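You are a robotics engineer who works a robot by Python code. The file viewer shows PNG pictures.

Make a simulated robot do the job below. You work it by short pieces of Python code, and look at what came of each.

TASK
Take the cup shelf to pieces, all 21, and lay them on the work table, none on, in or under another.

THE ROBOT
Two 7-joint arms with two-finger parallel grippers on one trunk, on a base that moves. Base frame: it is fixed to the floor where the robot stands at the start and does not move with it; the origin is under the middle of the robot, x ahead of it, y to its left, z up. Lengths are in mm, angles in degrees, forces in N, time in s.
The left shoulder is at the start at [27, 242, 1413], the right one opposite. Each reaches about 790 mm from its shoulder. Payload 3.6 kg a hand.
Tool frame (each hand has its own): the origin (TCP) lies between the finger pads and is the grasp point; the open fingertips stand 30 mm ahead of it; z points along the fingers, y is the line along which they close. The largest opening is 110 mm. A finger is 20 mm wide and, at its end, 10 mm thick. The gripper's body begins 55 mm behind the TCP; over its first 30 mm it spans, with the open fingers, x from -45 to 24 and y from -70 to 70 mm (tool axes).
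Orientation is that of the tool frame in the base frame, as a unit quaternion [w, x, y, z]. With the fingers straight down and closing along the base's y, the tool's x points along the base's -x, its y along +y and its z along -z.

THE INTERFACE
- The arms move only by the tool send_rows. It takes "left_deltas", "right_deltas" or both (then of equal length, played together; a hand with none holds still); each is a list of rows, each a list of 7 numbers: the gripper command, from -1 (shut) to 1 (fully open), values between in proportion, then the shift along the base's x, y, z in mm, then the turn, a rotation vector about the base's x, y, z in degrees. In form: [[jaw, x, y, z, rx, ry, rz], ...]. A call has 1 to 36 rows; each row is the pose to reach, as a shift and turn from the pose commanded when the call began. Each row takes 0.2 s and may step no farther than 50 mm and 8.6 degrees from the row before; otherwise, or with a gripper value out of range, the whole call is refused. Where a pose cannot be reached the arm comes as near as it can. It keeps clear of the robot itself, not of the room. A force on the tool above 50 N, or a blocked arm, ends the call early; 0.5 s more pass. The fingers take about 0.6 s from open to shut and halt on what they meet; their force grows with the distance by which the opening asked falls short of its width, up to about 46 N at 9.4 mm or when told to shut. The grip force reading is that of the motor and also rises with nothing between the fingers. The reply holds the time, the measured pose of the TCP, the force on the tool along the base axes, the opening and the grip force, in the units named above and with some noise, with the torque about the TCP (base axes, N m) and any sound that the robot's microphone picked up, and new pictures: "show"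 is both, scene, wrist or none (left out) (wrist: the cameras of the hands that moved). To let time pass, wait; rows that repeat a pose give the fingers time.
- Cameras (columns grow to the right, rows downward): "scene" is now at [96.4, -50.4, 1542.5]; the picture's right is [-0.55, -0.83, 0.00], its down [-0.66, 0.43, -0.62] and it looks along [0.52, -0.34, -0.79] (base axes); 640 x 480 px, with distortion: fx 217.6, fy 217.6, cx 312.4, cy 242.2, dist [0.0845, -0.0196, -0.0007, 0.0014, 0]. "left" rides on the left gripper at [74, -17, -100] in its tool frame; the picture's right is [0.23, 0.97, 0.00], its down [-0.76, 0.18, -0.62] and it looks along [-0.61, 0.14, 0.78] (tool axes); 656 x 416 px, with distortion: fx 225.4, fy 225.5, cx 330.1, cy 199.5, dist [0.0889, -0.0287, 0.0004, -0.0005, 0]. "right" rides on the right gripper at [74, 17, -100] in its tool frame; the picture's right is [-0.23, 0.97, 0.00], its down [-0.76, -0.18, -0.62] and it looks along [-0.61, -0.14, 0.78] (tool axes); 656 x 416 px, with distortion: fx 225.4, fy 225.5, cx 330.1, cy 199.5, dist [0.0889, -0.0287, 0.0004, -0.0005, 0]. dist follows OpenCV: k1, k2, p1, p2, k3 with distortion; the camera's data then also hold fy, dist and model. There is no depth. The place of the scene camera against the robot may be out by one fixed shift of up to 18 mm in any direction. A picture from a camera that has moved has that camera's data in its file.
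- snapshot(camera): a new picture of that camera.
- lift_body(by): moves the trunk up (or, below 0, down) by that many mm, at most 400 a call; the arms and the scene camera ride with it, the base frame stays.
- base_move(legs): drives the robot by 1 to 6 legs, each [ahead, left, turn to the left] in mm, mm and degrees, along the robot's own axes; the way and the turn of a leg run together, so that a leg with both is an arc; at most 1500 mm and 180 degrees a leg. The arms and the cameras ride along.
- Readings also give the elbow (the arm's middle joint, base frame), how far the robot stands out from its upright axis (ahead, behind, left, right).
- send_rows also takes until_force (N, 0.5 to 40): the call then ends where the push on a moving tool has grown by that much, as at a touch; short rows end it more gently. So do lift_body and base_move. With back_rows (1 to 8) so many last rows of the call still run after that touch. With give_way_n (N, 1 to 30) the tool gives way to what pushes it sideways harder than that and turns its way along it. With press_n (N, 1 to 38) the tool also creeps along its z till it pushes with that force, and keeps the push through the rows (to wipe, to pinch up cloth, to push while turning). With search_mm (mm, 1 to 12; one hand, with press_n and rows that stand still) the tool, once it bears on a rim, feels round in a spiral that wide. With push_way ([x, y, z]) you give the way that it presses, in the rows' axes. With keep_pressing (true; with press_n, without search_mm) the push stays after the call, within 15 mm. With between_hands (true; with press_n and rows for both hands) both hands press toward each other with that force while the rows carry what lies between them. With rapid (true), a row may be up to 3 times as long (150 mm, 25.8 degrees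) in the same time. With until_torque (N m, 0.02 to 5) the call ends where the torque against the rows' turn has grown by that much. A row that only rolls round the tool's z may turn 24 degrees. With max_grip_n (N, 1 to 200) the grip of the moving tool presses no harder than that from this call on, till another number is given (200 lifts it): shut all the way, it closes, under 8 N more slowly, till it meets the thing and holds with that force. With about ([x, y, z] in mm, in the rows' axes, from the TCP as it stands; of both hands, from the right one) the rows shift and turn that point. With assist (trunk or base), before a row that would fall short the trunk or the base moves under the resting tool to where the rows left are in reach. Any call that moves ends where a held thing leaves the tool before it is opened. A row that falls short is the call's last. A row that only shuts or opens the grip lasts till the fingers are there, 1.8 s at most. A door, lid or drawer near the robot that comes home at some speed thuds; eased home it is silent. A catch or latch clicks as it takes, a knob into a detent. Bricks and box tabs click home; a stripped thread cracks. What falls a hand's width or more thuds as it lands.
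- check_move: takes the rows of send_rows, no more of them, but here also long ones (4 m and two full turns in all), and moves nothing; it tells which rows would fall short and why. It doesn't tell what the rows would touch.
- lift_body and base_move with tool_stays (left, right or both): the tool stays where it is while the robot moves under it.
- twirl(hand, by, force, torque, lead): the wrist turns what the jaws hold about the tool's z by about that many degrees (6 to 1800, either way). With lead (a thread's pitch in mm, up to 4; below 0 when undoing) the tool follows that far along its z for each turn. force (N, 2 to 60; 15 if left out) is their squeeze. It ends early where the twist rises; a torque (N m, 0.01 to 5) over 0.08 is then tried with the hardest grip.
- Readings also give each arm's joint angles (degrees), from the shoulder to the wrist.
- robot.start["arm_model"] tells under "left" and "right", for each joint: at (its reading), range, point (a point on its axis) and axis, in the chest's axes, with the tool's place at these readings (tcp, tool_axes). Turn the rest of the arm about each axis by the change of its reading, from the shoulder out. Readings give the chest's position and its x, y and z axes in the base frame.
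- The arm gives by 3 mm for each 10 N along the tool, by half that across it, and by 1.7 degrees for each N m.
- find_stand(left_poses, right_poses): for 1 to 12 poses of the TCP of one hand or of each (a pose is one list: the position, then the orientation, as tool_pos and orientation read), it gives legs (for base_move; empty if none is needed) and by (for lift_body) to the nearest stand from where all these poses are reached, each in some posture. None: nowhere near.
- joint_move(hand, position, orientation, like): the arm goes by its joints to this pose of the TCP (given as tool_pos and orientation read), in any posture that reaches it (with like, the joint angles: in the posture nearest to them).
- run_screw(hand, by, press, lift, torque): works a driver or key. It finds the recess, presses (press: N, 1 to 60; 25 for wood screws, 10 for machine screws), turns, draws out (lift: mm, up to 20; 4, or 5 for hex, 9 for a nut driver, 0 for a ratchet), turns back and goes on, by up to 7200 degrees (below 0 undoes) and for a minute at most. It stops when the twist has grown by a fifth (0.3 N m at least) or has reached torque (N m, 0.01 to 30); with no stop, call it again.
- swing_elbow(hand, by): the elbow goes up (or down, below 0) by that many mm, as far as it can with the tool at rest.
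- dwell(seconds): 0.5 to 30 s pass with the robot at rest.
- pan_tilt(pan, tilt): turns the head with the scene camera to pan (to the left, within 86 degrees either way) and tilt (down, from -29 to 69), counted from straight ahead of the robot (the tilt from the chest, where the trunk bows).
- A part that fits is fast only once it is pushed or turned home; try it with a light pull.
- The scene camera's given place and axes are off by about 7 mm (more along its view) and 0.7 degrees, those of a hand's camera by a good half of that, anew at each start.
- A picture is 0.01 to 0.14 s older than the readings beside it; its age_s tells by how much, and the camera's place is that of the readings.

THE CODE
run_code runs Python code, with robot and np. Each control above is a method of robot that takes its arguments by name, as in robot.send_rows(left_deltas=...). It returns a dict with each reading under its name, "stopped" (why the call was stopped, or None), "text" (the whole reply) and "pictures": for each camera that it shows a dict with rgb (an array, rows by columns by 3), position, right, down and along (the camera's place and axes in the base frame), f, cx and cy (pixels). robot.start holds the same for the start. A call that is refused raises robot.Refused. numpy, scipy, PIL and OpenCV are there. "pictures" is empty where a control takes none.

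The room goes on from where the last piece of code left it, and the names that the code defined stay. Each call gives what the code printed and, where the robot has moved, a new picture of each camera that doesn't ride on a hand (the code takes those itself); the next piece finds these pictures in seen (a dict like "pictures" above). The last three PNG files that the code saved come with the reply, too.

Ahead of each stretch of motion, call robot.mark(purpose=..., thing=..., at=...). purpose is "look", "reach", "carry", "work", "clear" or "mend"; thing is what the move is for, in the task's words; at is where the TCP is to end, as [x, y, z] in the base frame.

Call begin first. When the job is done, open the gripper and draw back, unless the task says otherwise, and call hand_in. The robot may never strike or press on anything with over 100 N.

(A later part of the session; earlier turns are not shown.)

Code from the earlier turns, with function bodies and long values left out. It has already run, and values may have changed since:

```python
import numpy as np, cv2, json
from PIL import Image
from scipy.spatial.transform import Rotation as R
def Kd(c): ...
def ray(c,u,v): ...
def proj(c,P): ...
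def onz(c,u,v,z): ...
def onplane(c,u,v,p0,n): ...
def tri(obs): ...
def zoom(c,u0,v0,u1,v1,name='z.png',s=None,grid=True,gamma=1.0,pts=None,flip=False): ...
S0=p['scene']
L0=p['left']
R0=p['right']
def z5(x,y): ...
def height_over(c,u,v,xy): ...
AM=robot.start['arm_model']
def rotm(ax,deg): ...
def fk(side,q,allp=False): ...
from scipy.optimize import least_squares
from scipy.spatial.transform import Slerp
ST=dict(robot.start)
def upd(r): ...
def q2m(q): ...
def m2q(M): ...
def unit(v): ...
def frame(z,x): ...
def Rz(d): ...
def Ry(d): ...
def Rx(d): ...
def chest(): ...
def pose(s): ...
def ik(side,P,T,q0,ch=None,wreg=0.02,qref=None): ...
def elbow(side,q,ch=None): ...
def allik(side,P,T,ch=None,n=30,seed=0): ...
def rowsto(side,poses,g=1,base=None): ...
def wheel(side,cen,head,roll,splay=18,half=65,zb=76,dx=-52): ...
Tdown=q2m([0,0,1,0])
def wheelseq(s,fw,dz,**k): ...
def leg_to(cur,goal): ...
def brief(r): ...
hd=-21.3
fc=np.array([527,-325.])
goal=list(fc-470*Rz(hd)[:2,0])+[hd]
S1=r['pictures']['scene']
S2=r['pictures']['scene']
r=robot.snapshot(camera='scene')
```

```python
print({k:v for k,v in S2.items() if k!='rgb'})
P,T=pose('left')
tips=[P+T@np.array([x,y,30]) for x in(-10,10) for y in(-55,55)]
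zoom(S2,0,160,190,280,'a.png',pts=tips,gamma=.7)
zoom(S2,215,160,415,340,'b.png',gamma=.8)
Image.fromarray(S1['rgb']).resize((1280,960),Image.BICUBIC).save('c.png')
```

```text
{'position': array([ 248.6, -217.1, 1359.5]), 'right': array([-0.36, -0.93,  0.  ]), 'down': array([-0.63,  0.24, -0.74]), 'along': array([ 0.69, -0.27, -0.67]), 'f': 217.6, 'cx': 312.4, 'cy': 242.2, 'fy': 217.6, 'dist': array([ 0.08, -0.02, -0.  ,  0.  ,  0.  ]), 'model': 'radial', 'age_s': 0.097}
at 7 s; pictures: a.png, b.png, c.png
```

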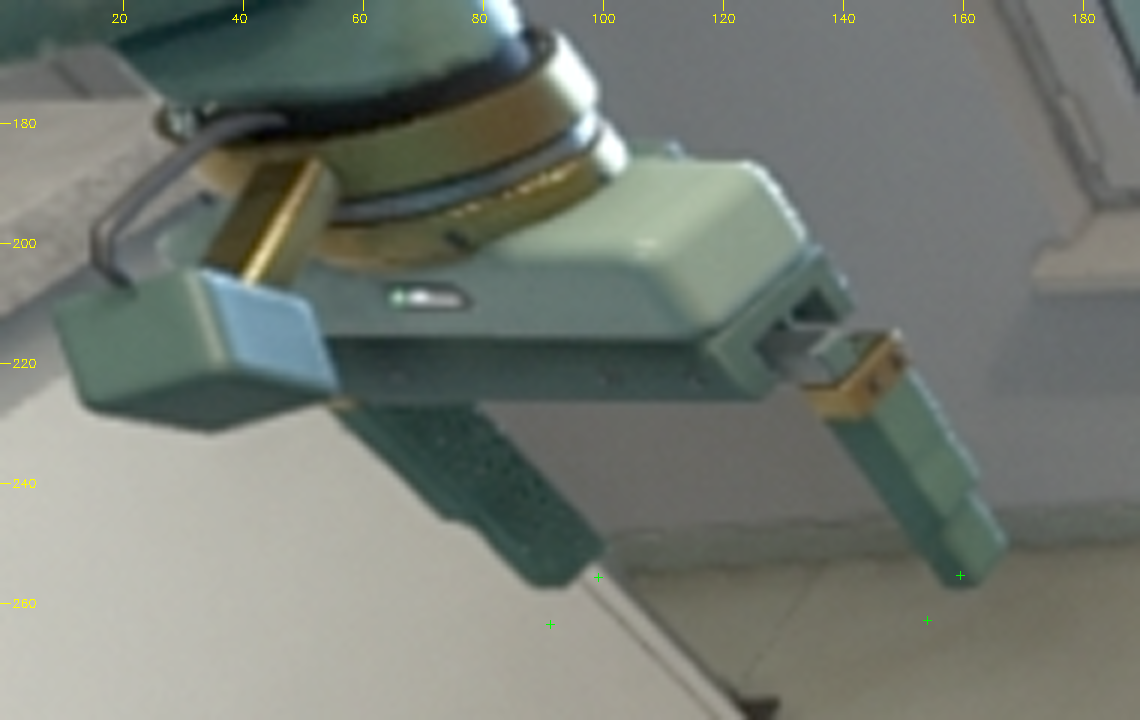

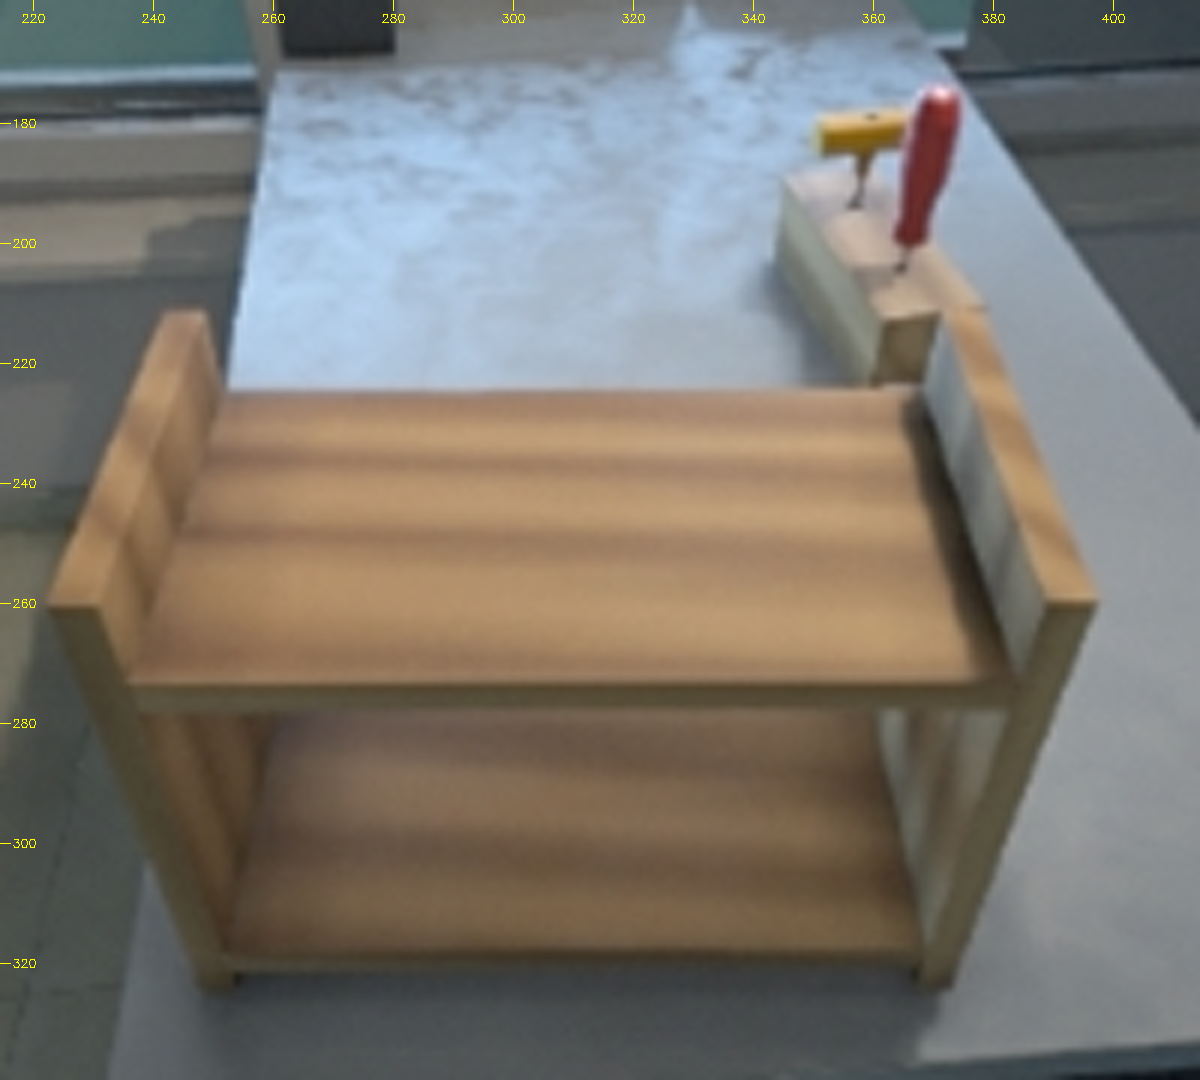

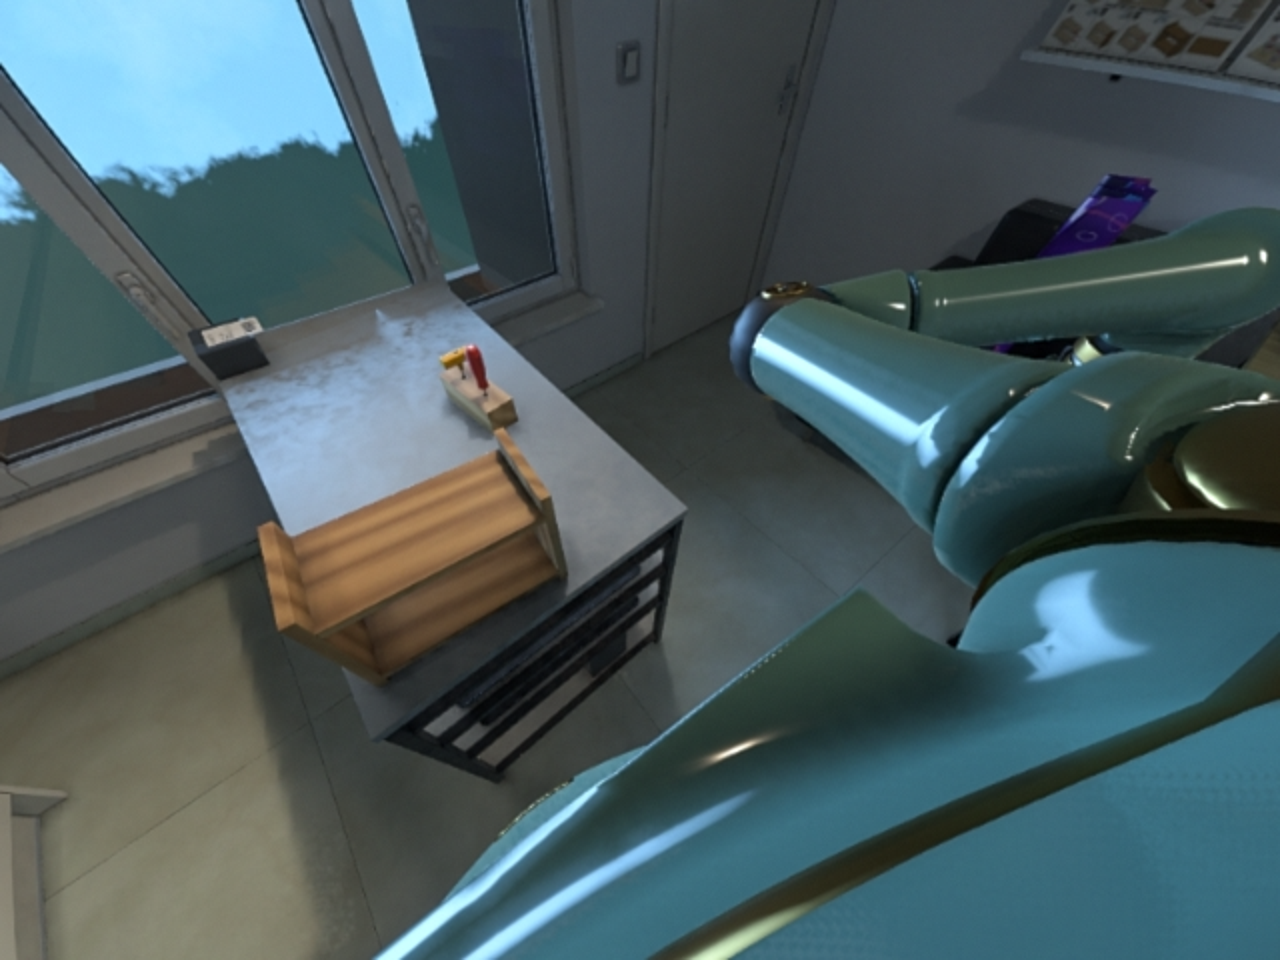

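```python
o,rr=ray(S1,585,12); print(rr,np.degrees(np.arctan2(rr[1],rr[0])),np.degrees(np.arcsin(rr[2])))
robot.mark(purpose='look',thing='instruction sheet of the cup shelf',at=ST['right_tool_pos'])
r=upd(robot.pan_tilt(pan=-45,tilt=0)); S3=r['pictures']['scene']
acc=[S3['rgb'].astype(float)]+[robot.snapshot(camera='scene')['pictures']['scene']['rgb'].astype(float) for i in range(5)]
S3['rgb']=np.mean(acc,0).astype(np.uint8)
Image.fromarray(S3['rgb']).resize((1280,960),Image.BICUBIC).save('c.png')
```

```text
[-0.07 -0.99 -0.1 ] -94.18793880126586 -5.915671191398199
at 8 s; pictures: scene, c.png
```

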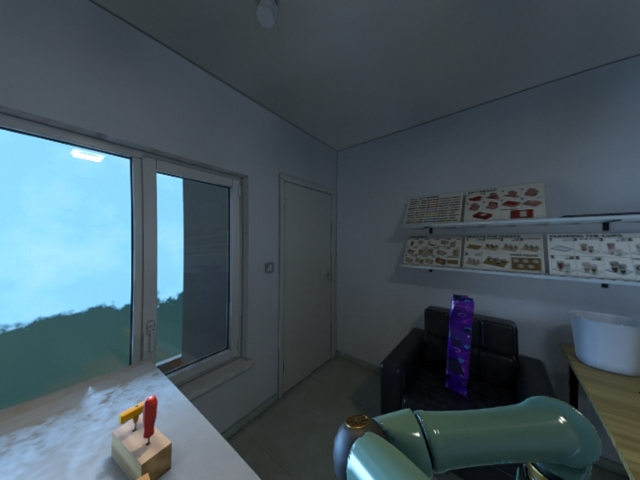

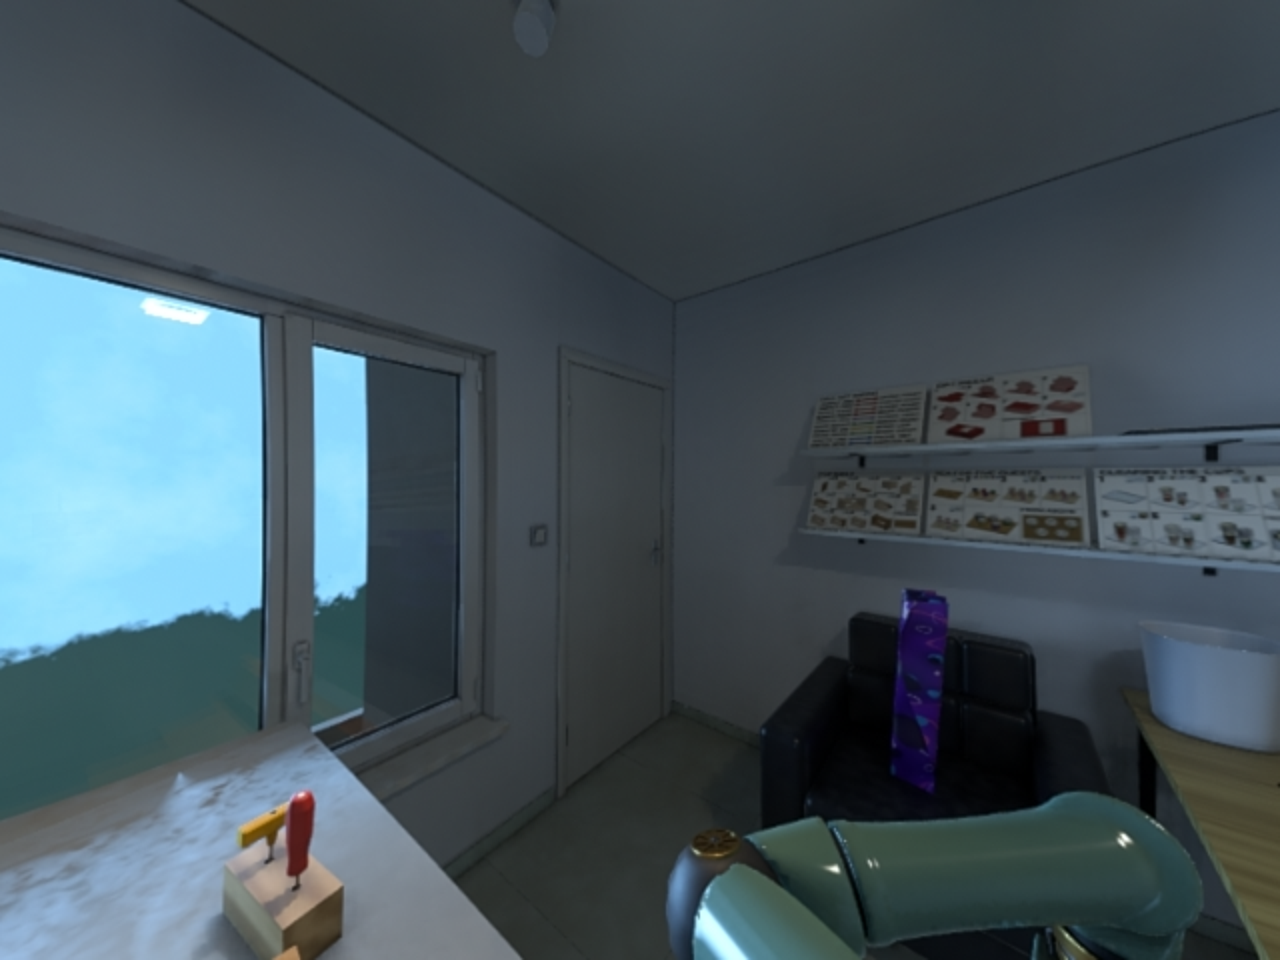

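```python
C0=np.array([357,-722.,0]); TH=-15.4
def toT(P): return Rz(-TH)@(np.array(P,float)-C0)
def frT(p_): return Rz(TH)@np.array(p_,float)+C0
for uv in [(562,343),(590,400),(625,478)]: print(uv,toT(onz(S3,*uv,740)))
print('chair',toT(onz(S3,381,365,600)))
print('far right corner',toT(onz(S3,152,362,797)),toT(onz(S2,366,156,797)),'NR',toT(onz(S2,484,328,797)),'NL',toT(onz(S2,232,351.5,797)),toT(onz(S1,343,254.5,797)))
def z6(x,y): return (215+x/6-.5,160+y/6-.5)
# shelf fit
def shelfpts(x):
    cx,cy,h,W,D,H,zt,ztab=x
    M=Rz(h);o=np.array([cx,cy,ztab])
    f=lambda a,b,c:o+M@np.array([a,b,c])
    return dict(LFB=f(0,W/2,0),RFB=f(0,-W/2,0),LFT=f(0,W/2,H),RFT=f(0,-W/2,H),LBT=f(D,W/2,H),RBT=f(D,-W/2,H),LFb=f(0,W/2-16,zt),RFb=f(0,-W/2+16,zt))
obs=[(S2,'LFB',z6(203,993)),(S2,'RFB',z6(951,990)),(S2,'LFT',z6(47,606)),(S2,'RFT',z6(1099,602)),(S2,'LBT',z6(165,311)),(S2,'RBT',z6(983,308)),(S2,'LFb',z6(128,683)),(S2,'RFb',z6(1016,680)),
 (S0,'LFB',(270,264)),(S0,'RFB',(349,250)),(S0,'LFT',(257.7,221.5)),(S0,'RFT',(359,205.5)),(S0,'LBT',(254.2,188.7)),(S0,'RBT',(344.5,176.3)),
 (S1,'LFT',(138,313.5)),(S1,'RFT',(275,248)),(S1,'LBT',(128.5,263)),(S1,'RFB',(283.5,287.5)),
 (L0,'LFB',(75,46)),(R0,'RFB',(403,194.5)),(R0,'LFT',(620,300))]
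def res(x):
    P=shelfpts(x);return np.concatenate([proj(c,P[n])[0]-np.array(uv) for c,n,uv in obs])
s=least_squares(res,[527,-325,-21,333,165,248,208,797]);print(s.x);print(s.fun.reshape(-1,2).round(1).tolist())
```

```text
(562, 343) [ -572.49 -1976.23   740.  ]
(590, 400) [ -551.56 -1215.03   740.  ]
(625, 478) [-539.67 -751.88  740.  ]
chair [  341.18 -1103.22   600.  ]
far right corner [1176.39  -23.03  797.  ] [1194.38  -44.4   797.  ] NR [  5.72 -12.94 797.  ] NL [  5.1  630.46 797.  ] [  7.53 -13.53 797.  ]
[ 520.9  -316.91  -21.06  334.08  165.77  255.06  217.42  794.96]
[[-0.1, 0.9], [-0.2, 1.2], [0.2, 0.1], [-0.9, 0.5], [0.9, 0.3], [-0.9, 0.7], [-0.1, -0.1], [0.2, 0.2], [-1.1, 2.5], [-0.5, 2.1], [-1.8, 1.1], [-0.3, 1.2], [-1.3, 0.3], [-0.8, 0.6], [-1.2, 2.4], [-0.6, 0.4], [-1.3, -0.1], [0.1, 1.9], [-3.3, -0.0], [-5.2, 1.4], [-2.3, 4.3]]
at 8 s; pictures: none, as the robot has not moved
```

```python
from scipy.interpolate import CubicSpline, PchipInterpolator
from scipy.spatial.transform import RotationSpline
CMD={};GR={'left':1.,'right':1.}
def sync(*ss):
    for s in ss or ('left','right'): CMD[s]=pose(s)
def jaw(w): return float(np.clip(w/55-1,-1,1))
def dense(start,wps,n=240,blend=0.35):
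    """polyline through waypoints with rounded corners"""
    Ps=[np.array(start[0],float)]+[np.array(w[0],float) for w in wps]; Ts=[start[1]]+[w[1] for w in wps]
    Rs=R.from_matrix(np.array(Ts))
    d=[max(np.linalg.norm(Ps[i+1]-Ps[i])/50,np.degrees((Rs[i+1]*Rs[i].inv()).magnitude())/8.6,1e-3) for i in range(len(wps))]
    s=np.r_[0,np.cumsum(d)]; u=np.linspace(0,s[-1],n); sl=Slerp(s,Rs); Ps=np.array(Ps)
    lin=lambda t:(np.array([np.interp(t,s,Ps[:,k]) for k in range(3)]),sl(float(np.clip(t,0,s[-1]))))
    P=[];Q=[]
    for t in u:
        p_,q_=lin(t)
        for i in range(1,len(s)-1):
            b=blend*min(d[i-1],d[i])
            if b>0 and abs(t-s[i])<b:
                a=(t-s[i]+b)/(2*b);p0,q0=lin(s[i]-b);p2,q2=lin(s[i]+b);p1,q1=Ps[i],Rs[i]
                p_=(1-a)**2*p0+2*a*(1-a)*p1+a*a*p2
                q_=R.from_rotvec((1-a)**2*(q0*q1.inv()).as_rotvec()+a*a*(q2*q1.inv()).as_rotvec())*q1
        P.append(p_);Q.append(q_.as_quat())
    return np.array(P),R.from_quat(Q),s[-1]
def ease(n):
    t=np.arange(1,n+1)/n; a=min(.5,max(.2,2.0/n))
    f=np.where(t<a,t*t/(2*a),np.where(t>1-a,(1-a)-(1-t)**2/(2*a),t-a/2)); return f/(1-a),1/(1-a)
def plan(speed=.8,n=None,blend=.35,**hands):
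    D={s:dense(CMD[s],w,blend=blend) for s,w in hands.items()}
    Lm=max(d[2] for d in D.values())
    if n is None:
        n=1
        while Lm*ease(n)[1]/n>speed and not(n==1 and Lm<speed*.3): n+=1
    f=ease(n)[0]; out={}
    for s,(P,Q,_) in D.items():
        u=np.linspace(0,1,len(P));sl=Slerp(u,Q)
        out[s]=[(np.array([np.interp(t,u,P[:,k]) for k in range(3)]),sl(min(t,1.)).as_matrix()) for t in f]
    return out
def play(pl,grip=None,hold=0,check=False,quiet=False,**kw):
    """grip: side -> final jaw value (ramped) or list per row"""
    grip=grip or {}; n=len(next(iter(pl.values()))); G={}
    pl={s:list(v)+[v[-1]]*hold for s,v in pl.items()}
    for s in pl:
        g=grip.get(s,GR[s])
        G[s]=list(g)+[g[-1]]*(n+hold-len(g)) if hasattr(g,'__len__') else [GR[s]+(g-GR[s])*min(1,(i+1)/max(1,n*.6)) for i in range(n+hold)]
    N=n+hold
    if check:
        idx=np.unique(np.linspace(0,N-1,min(N,36)).round().astype(int))
        d={s+'_deltas':rowsto(s,[pl[s][i] for i in idx],GR[s],CMD[s]) for s in pl}
        return robot.check_move(**d)['text']
    k=int(np.ceil(N/36)); cuts=np.linspace(0,N,k+1).round().astype(int)
    for a,b in zip(cuts[:-1],cuts[1:]):
        d={}
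        for s in pl:
            rows=rowsto(s,pl[s][a:b],0,CMD[s])
            for i,row in enumerate(rows): row[0]=float(G[s][a+i])
            d[s+'_deltas']=rows
        r=upd(robot.send_rows(**d,**kw))
        for s in pl: CMD[s]=pl[s][b-1];GR[s]=float(G[s][b-1])
        if r['stopped']:
            sync(*pl.keys()); break
    if not quiet: brief(r)
    return r
def go(grip=None,speed=.8,n=None,blend=.35,hold=0,check=False,force_ok=False,**kw):
    hands={s:kw.pop(s) for s in('left','right') if s in kw}
    pl=plan(speed=speed,n=n,blend=blend,**hands)
    t=play(pl,check=True)
    if check: return t
    if 'fall short' in t and not force_ok and 'assist' not in kw: raise RuntimeError(t)
    return play(pl,grip,hold,**kw)
def snap(cam,n=3):
    cs=[robot.snapshot(camera=cam)['pictures'][cam] for i in range(n)]
    c=dict(cs[-1]); c['rgb']=np.mean([x['rgb'].astype(float) for x in cs],0).round().astype(np.uint8)
    for k in('position','right','down','along'): c[k]=np.mean([x[k] for x in cs],0)
    if cam!='scene': c['tool']=pose(cam)
    c['cam']=cam
    return c
def big(c,name,s=2,gamma=1,pts=None): zoom(c,0,0,c['rgb'].shape[1],c['rgb'].shape[0],name,s=s,gamma=gamma,pts=pts)
sync()
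SH=dict(o=np.array([521,-317,795.]),h=-21.06)
def shp(x,y,z): return SH['o']+Rz(SH['h'])@np.array([x,y,z])
def gpose(s,back=0,half=72,splay=20,z=209,depth=30):
    sg=1 if s=='left' else -1
    T=Rz(SH['h'])@Rz(-sg*splay)@frame([1,0,0],[0,sg,0]); return shp(depth,sg*half,z)-back*T[:,2],T
PL,TL=gpose('left',100);PR,TR=gpose('right',100)
mid=Slerp([0,1],R.from_matrix([CMD['left'][1],TL]))(.55).as_matrix()
wl=[(shp(-75,290,250),mid),(PL,TL)]
print(go(left=wl,check=True))
for q in allik('right',PR,TR,n=10): print(q.round(0),toT(elbow('right',q)).round(0))
```

```text
left hand would fall short: row 11, 12, 13, 14, 15, 16, 17, 18, 19, 20, 21, 22, 23, 24, 25 (row 11: joint 4 at its end (1 is at the shoulder); short by 12.0 mm and 7.0 degrees; another posture of the arm reaches the last pose; with assist the robot looks for a place from which the rows are in reach)
[ -25.  -22.   -8.  138. -147.   41.   16.] [-483.  363.  956.]
[  1.  34. -45. 138. 119.  48. 140.] [-390.   71.  944.]
[ -25.  -22.   -8.  138. -147.   41.   16.] [-483.  363.  956.]
[-17.   9. -23. 138.  -4. -27. -74.] [-471.  201.  919.]
[ -23.  -13.  -12.  138.   42.  -33. -129.] [-488.  316.  938.]
[  1.  34. -44. 138. -36. -47. -15.] [-392.   72.  943.]
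[ -7.  26. -35. 138. -31. -38. -31.] [-425.  112.  928.]
[ 31.  47. -77. 138. -34. -74.  15.] [-289.   10. 1003.]
[  56.   47. -103.  138.  -25.  -92.   33.] [-219.    3. 1055.]
[-10.  22. -31. 138. -27. -34. -41.] [-440.  134.  924.]
at 8 s; pictures: scene
```

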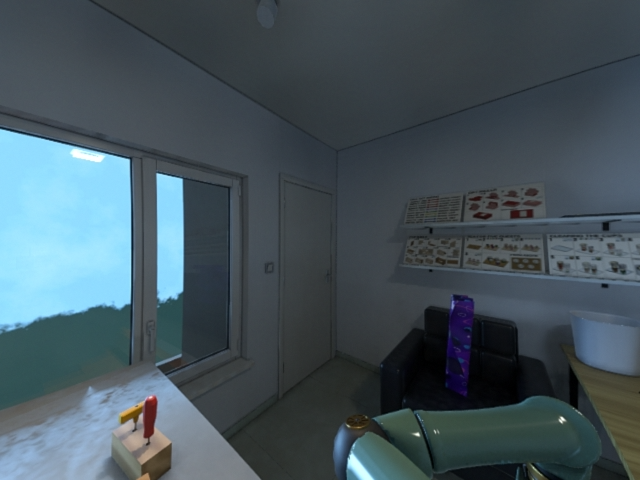

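```python
wl=[(shp(-37,310,205),mid),(shp(-72,205,209),TL),(PL,TL)]
print(go(left=wl,check=True))
robot.mark(purpose='reach',thing='top board of the cup shelf',at=list(gpose('left')[0]))
r=go(left=wl,grip={'left':jaw(70)})
```

```text
left hand would fall short: row 13, 14, 15, 16, 17, 18, 19, 20, 21, 22, 23, 24, 25, 26, 27, 28 (row 13: joint 4 at its end (1 is at the shoulder); short by 5.0 mm and 3.0 degrees; another posture of the arm reaches the last pose; with assist the robot looks for a place from which the rows are in reach)
Traceback (most recent call last):
  File "code15", line 5, in <module>
    r=go(left=wl,grip={'left':jaw(70)})
  File "code14", line 70, in go
    if 'fall short' in t and not force_ok and 'assist' not in kw: raise RuntimeError(t)
                                                                  ^^^^^^^^^^^^^^^^^^^^^
RuntimeError: left hand would fall short: row 13, 14, 15, 16, 17, 18, 19, 20, 21, 22, 23, 24, 25, 26, 27, 28 (row 13: joint 4 at its end (1 is at the shoulder); short by 5.0 mm and 3.0 degrees; another posture of the arm reaches the last pose; with assist the robot looks for a place from which the rows are in reach)
at 8 s; pictures: scene
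```

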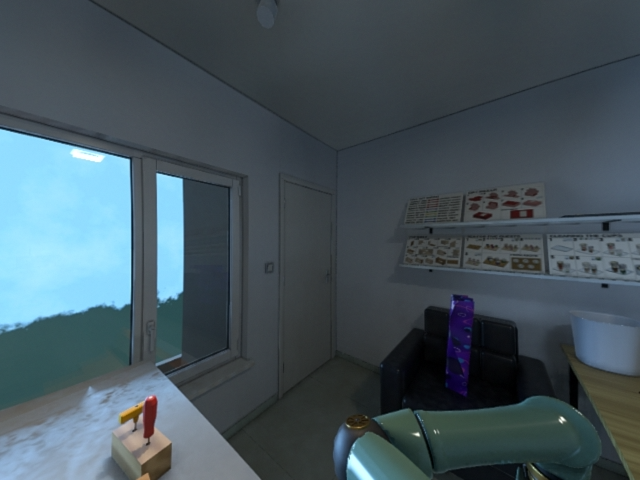

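```python
def shoulder(s):
    c,A=chest(); return c+A@np.array([19.5,241.7 if s=='left' else -241.7,0])
def wd(s,pl): return np.array([np.linalg.norm(P-190*T[:,2]-shoulder(s)) for P,T in pl]).round(0)
wl=[(shp(-25,330,175),mid),(shp(-66,205,175),TL),(PL,TL)]
print(wd('left',plan(left=wl)['left']))
t=go(left=wl,check=True);print(t)
if 'fall short' not in t:
    r=go(left=wl,grip={'left':jaw(70)})
    r=upd(robot.joint_move(hand='right',position=list(PR),orientation=m2q(TR),like=[31,47,-77,138,-34,-74,15])); brief(r); sync('right')
    r=upd(robot.pan_tilt(pan=-55,tilt=45)); S4=r['pictures']['scene']
    L1=snap('left');R1=snap('right');big(L1,'a.png');big(R1,'b.png')
```

```text
[424. 419. 409. 396. 379. 359. 339. 320. 303. 288. 276. 267. 261. 256. 254. 254. 255. 258. 263. 269. 276. 283. 281. 274. 270. 268. 268. 268.]
every row is in reach
t=14.0 stopped=None
L p=[499.7, -194.6, 1003.0] F=[0.8, -0.5, 0.2] M=[0.01, -0.01, 0.01] w=69.9 g=0.1 q=[55, 49, -102, 139, -27, -90, 33]
R p=[11.5, -747.5, 968.5] F=[0.4, -0.8, 0.2] M=[0.0, 0.0, 0.01] w=109.9 g=0.1 q=[78, 19, 95, 120, 62, 124, -2]
left joints allow a turn about the tool's z of: [250.0, -280.0]
t=22.6 stopped=None
L p=[499.7, -194.2, 1003.1] F=[0.6, -0.3, 0.0] M=[-0.01, -0.01, 0.04] w=69.9 g=0.0 q=[55, 50, -102, 139, -27, -90, 33]
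R p=[422.7, -392.0, 1003.7] F=[-0.3, -0.2, -0.8] M=[0.0, -0.01, 0.02] w=109.9 g=0.1 q=[39, 48, -85, 138, -31, -80, 21]
at 24 s; pictures: scene, a.png, b.png
```

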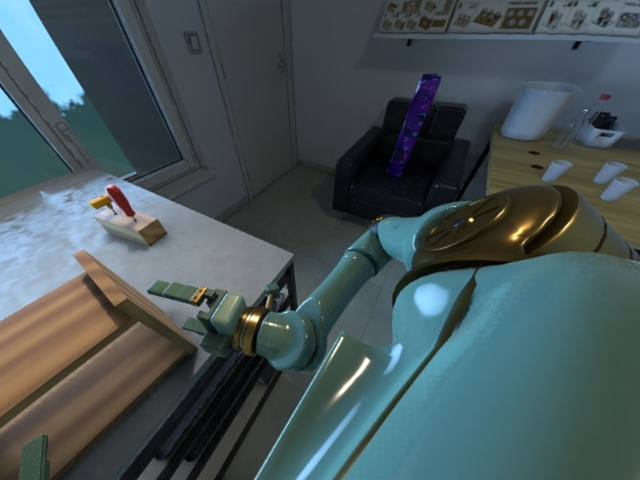

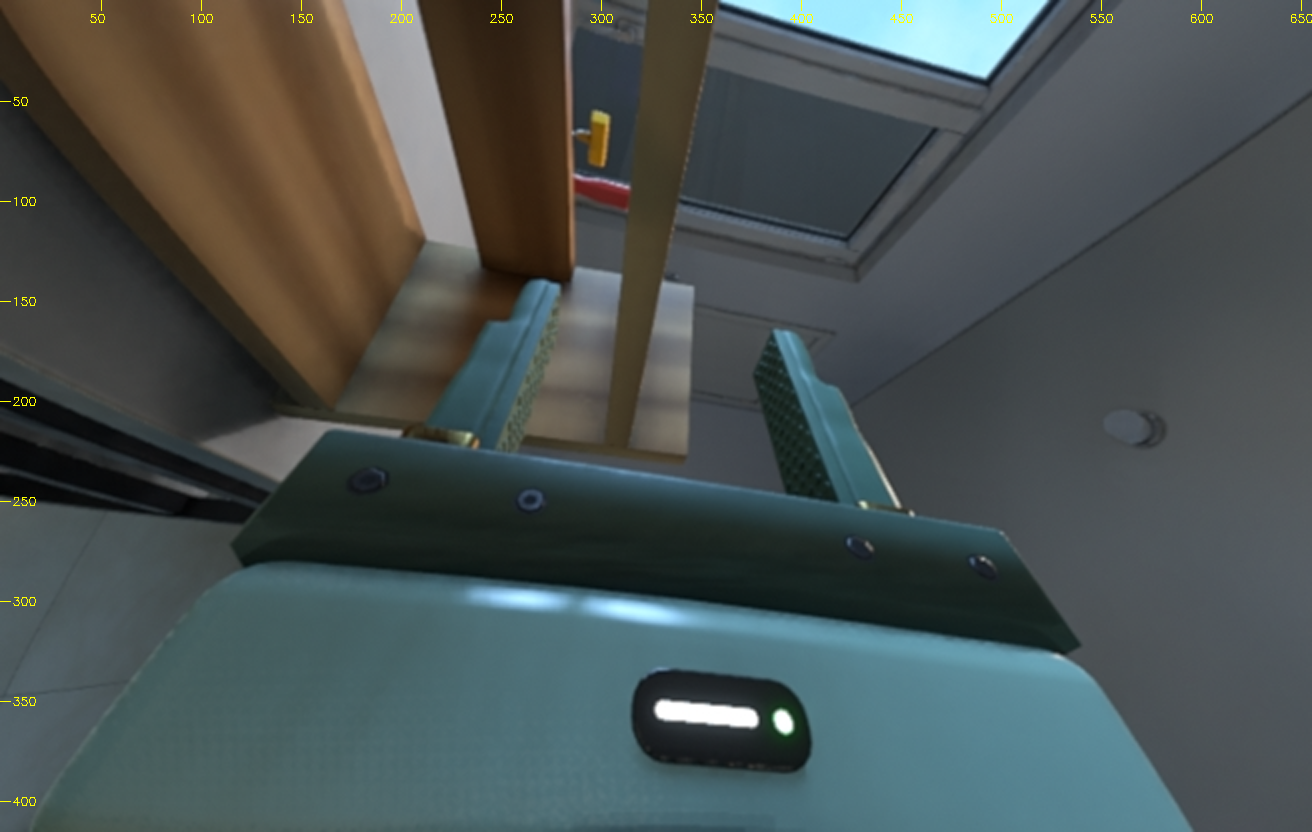

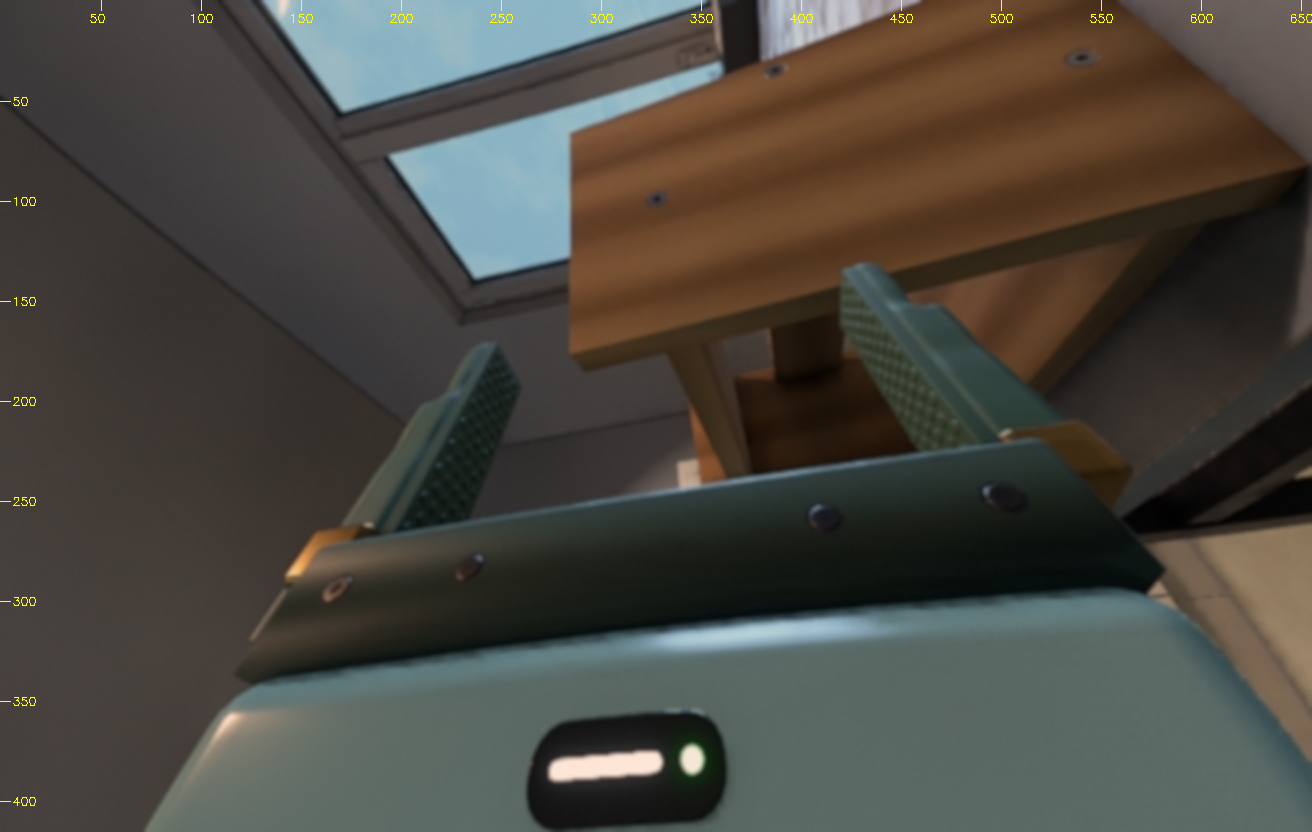

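```python
X0=[520.9,-316.91,-21.06,334.08,165.77,255.06,217.42,794.96]
pts=list(shelfpts(X0).values())
print(R1['position'],R1['along'],L1['position'],L1['along'])
big(S4,'c.png',pts=pts);big(L1,'a.png',pts=pts,gamma=.7);big(R1,'b.png',pts=pts,gamma=.7)
print(r['text'])
```

```text
[ 321.9 -464.7  986.1] [0.79 0.59 0.14] [473.6 -73.9 985.7] [ 0.19 -0.97  0.14]
clock: 24.1
left_tool_pos: [499.7, -194.3, 1003.0]
left_orientation: [0.645, 0.642, 0.294, 0.293]
left_force: [0.3, -0.7, 0.0]
left_torque: [0.01, 0.0, -0.02]
left_gripper_width: 69.9
left_grasp_force: 0.1
left_joint angles: [55.0, 49.5, -102.3, 138.8, -26.8, -90.1, 32.9]
left_elbow: [465.7, 192.3, 1059.1]
right_tool_pos: [423.0, -392.0, 1003.8]
right_orientation: [0.496, -0.494, 0.507, -0.503]
right_force: [-0.8, 0.9, -0.4]
right_torque: [0.01, -0.01, -0.01]
right_gripper_width: 109.9
right_grasp_force: 0.0
right_joint angles: [39.1, 47.8, -85.2, 138.3, -30.7, -80.0, 20.6]
right_elbow: [102.5, -646.6, 1017.8]
trunk travel left (down, up): [-327.0, 436.0]
robot x, y, heading: [90.2, -153.4, -20.9]
stands out: [429.0, 296.0, 528.0, 517.0]
chest position: [131.5, -170.8, 1213.3]
chest axes: [[0.9255, -0.3575, -0.1248], [0.3604, 0.9328, 0.0], [0.1164, -0.045, 0.9922]]
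head pan, tilt: [-54.9, 45.0]
at 24 s; pictures: c.png, a.png, b.png
```

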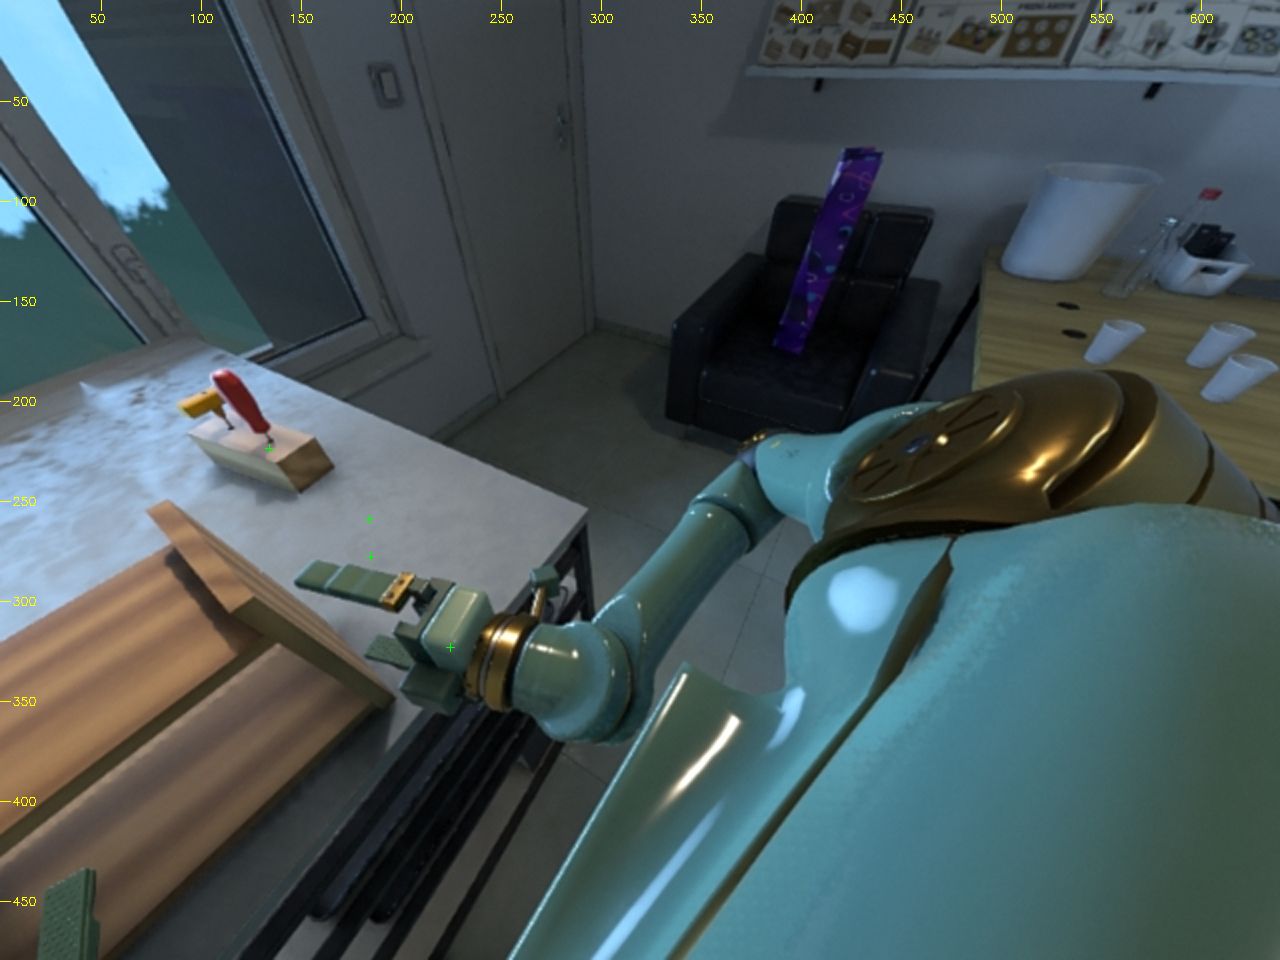

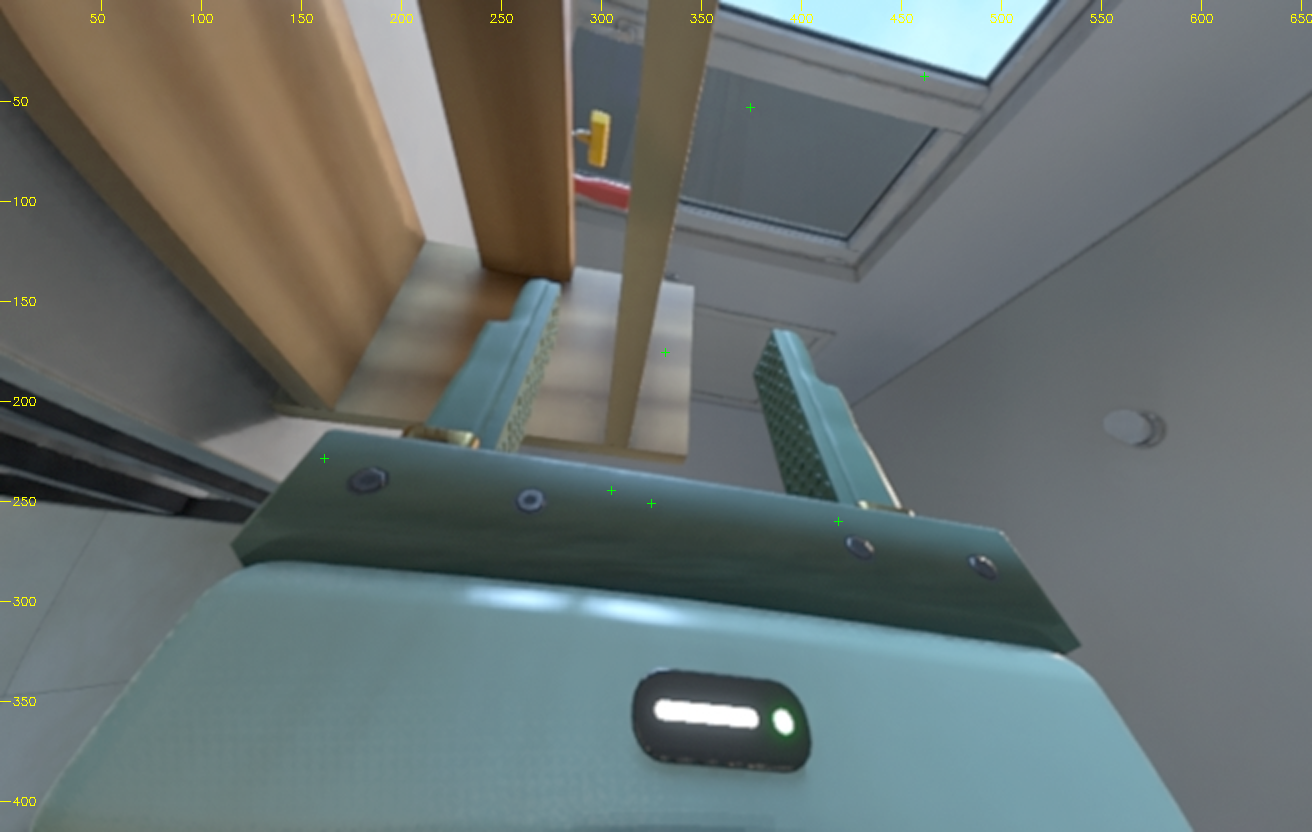

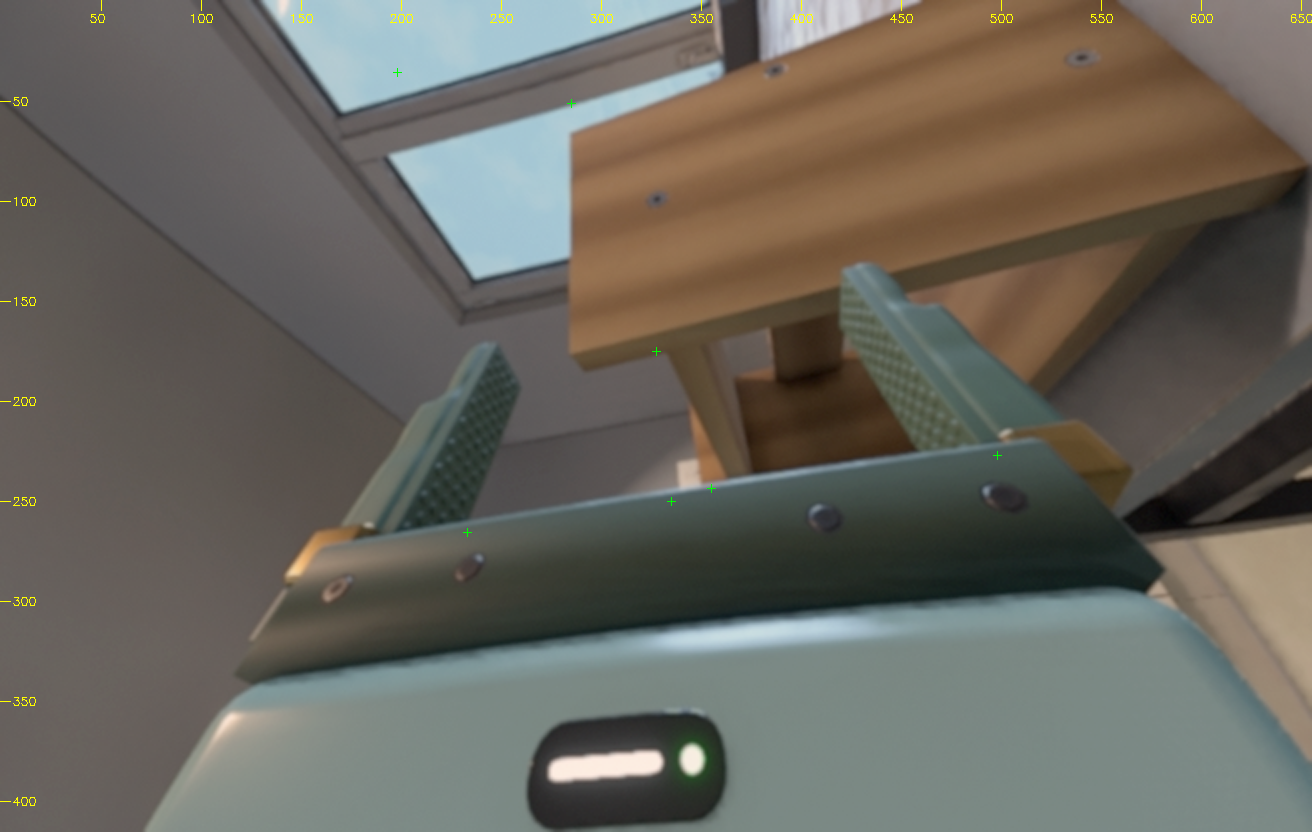

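```python
robot.mark(purpose='look',thing='cup shelf',at=ST['right_tool_pos'])
r=upd(robot.pan_tilt(pan=0,tilt=45)); S5=snap('scene')
big(S5,'c.png',pts=pts)
```

```text
at 26 s; pictures: scene, c.png
```

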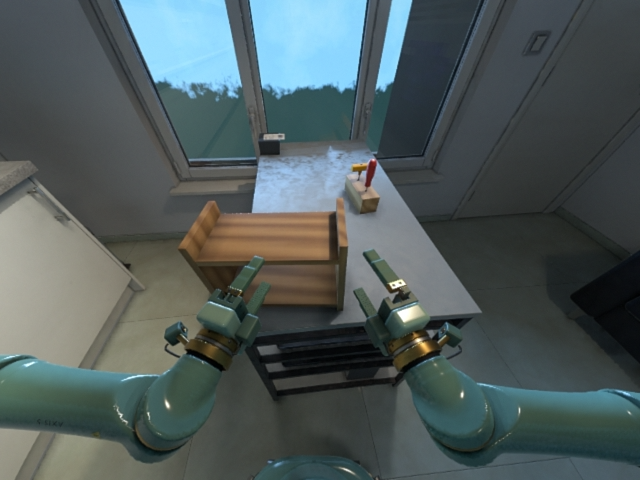

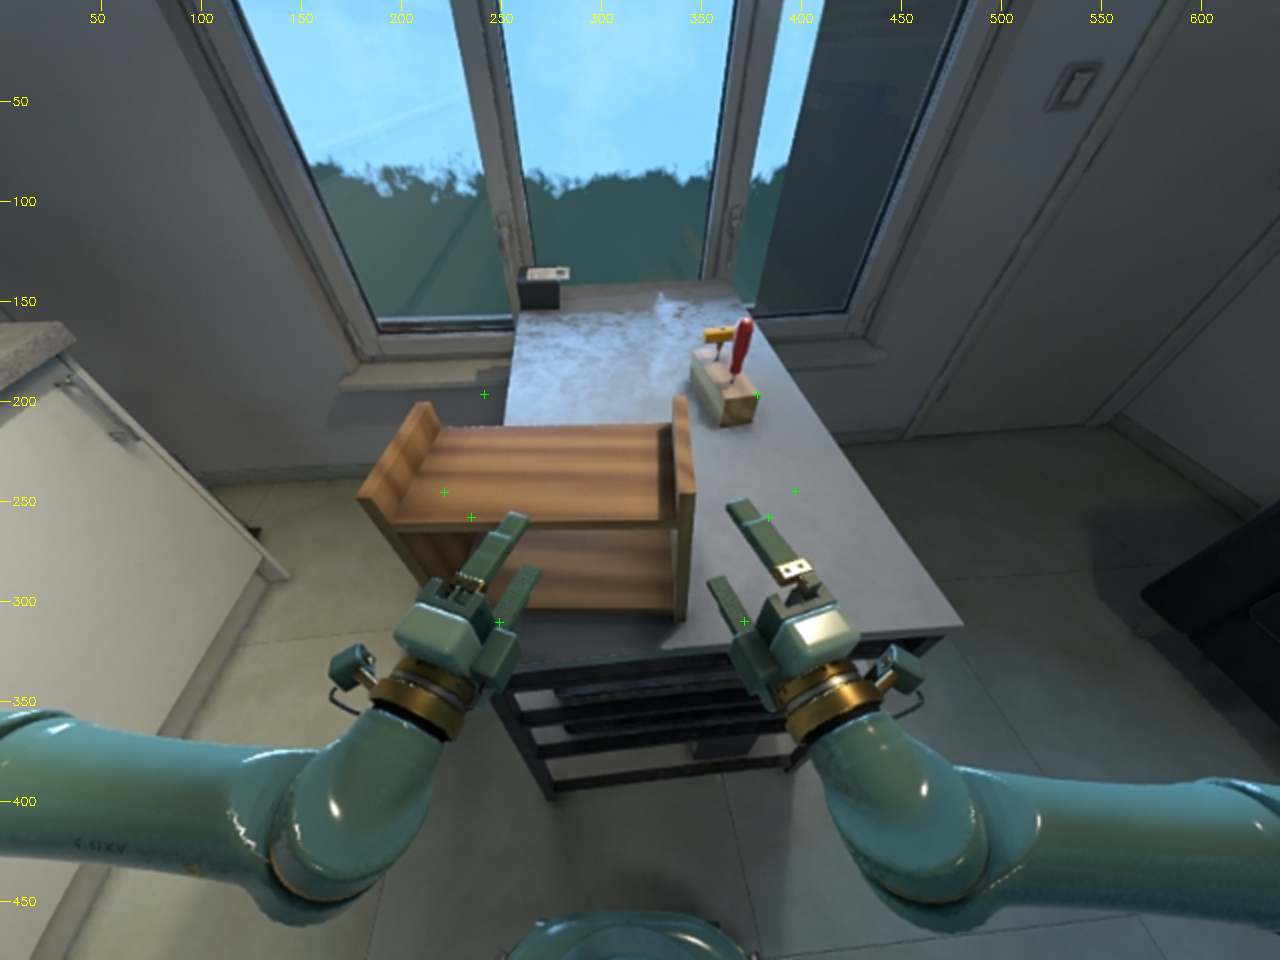

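```python
zoom(S5,170,185,370,325,'a.png',gamma=.8)
zoom(L1,120,100,370,250,'b.png',gamma=.6)
zoom(R1,270,0,656,250,'c.png',gamma=.6)
```

```text
at 26 s; pictures: a.png, b.png, c.png
```

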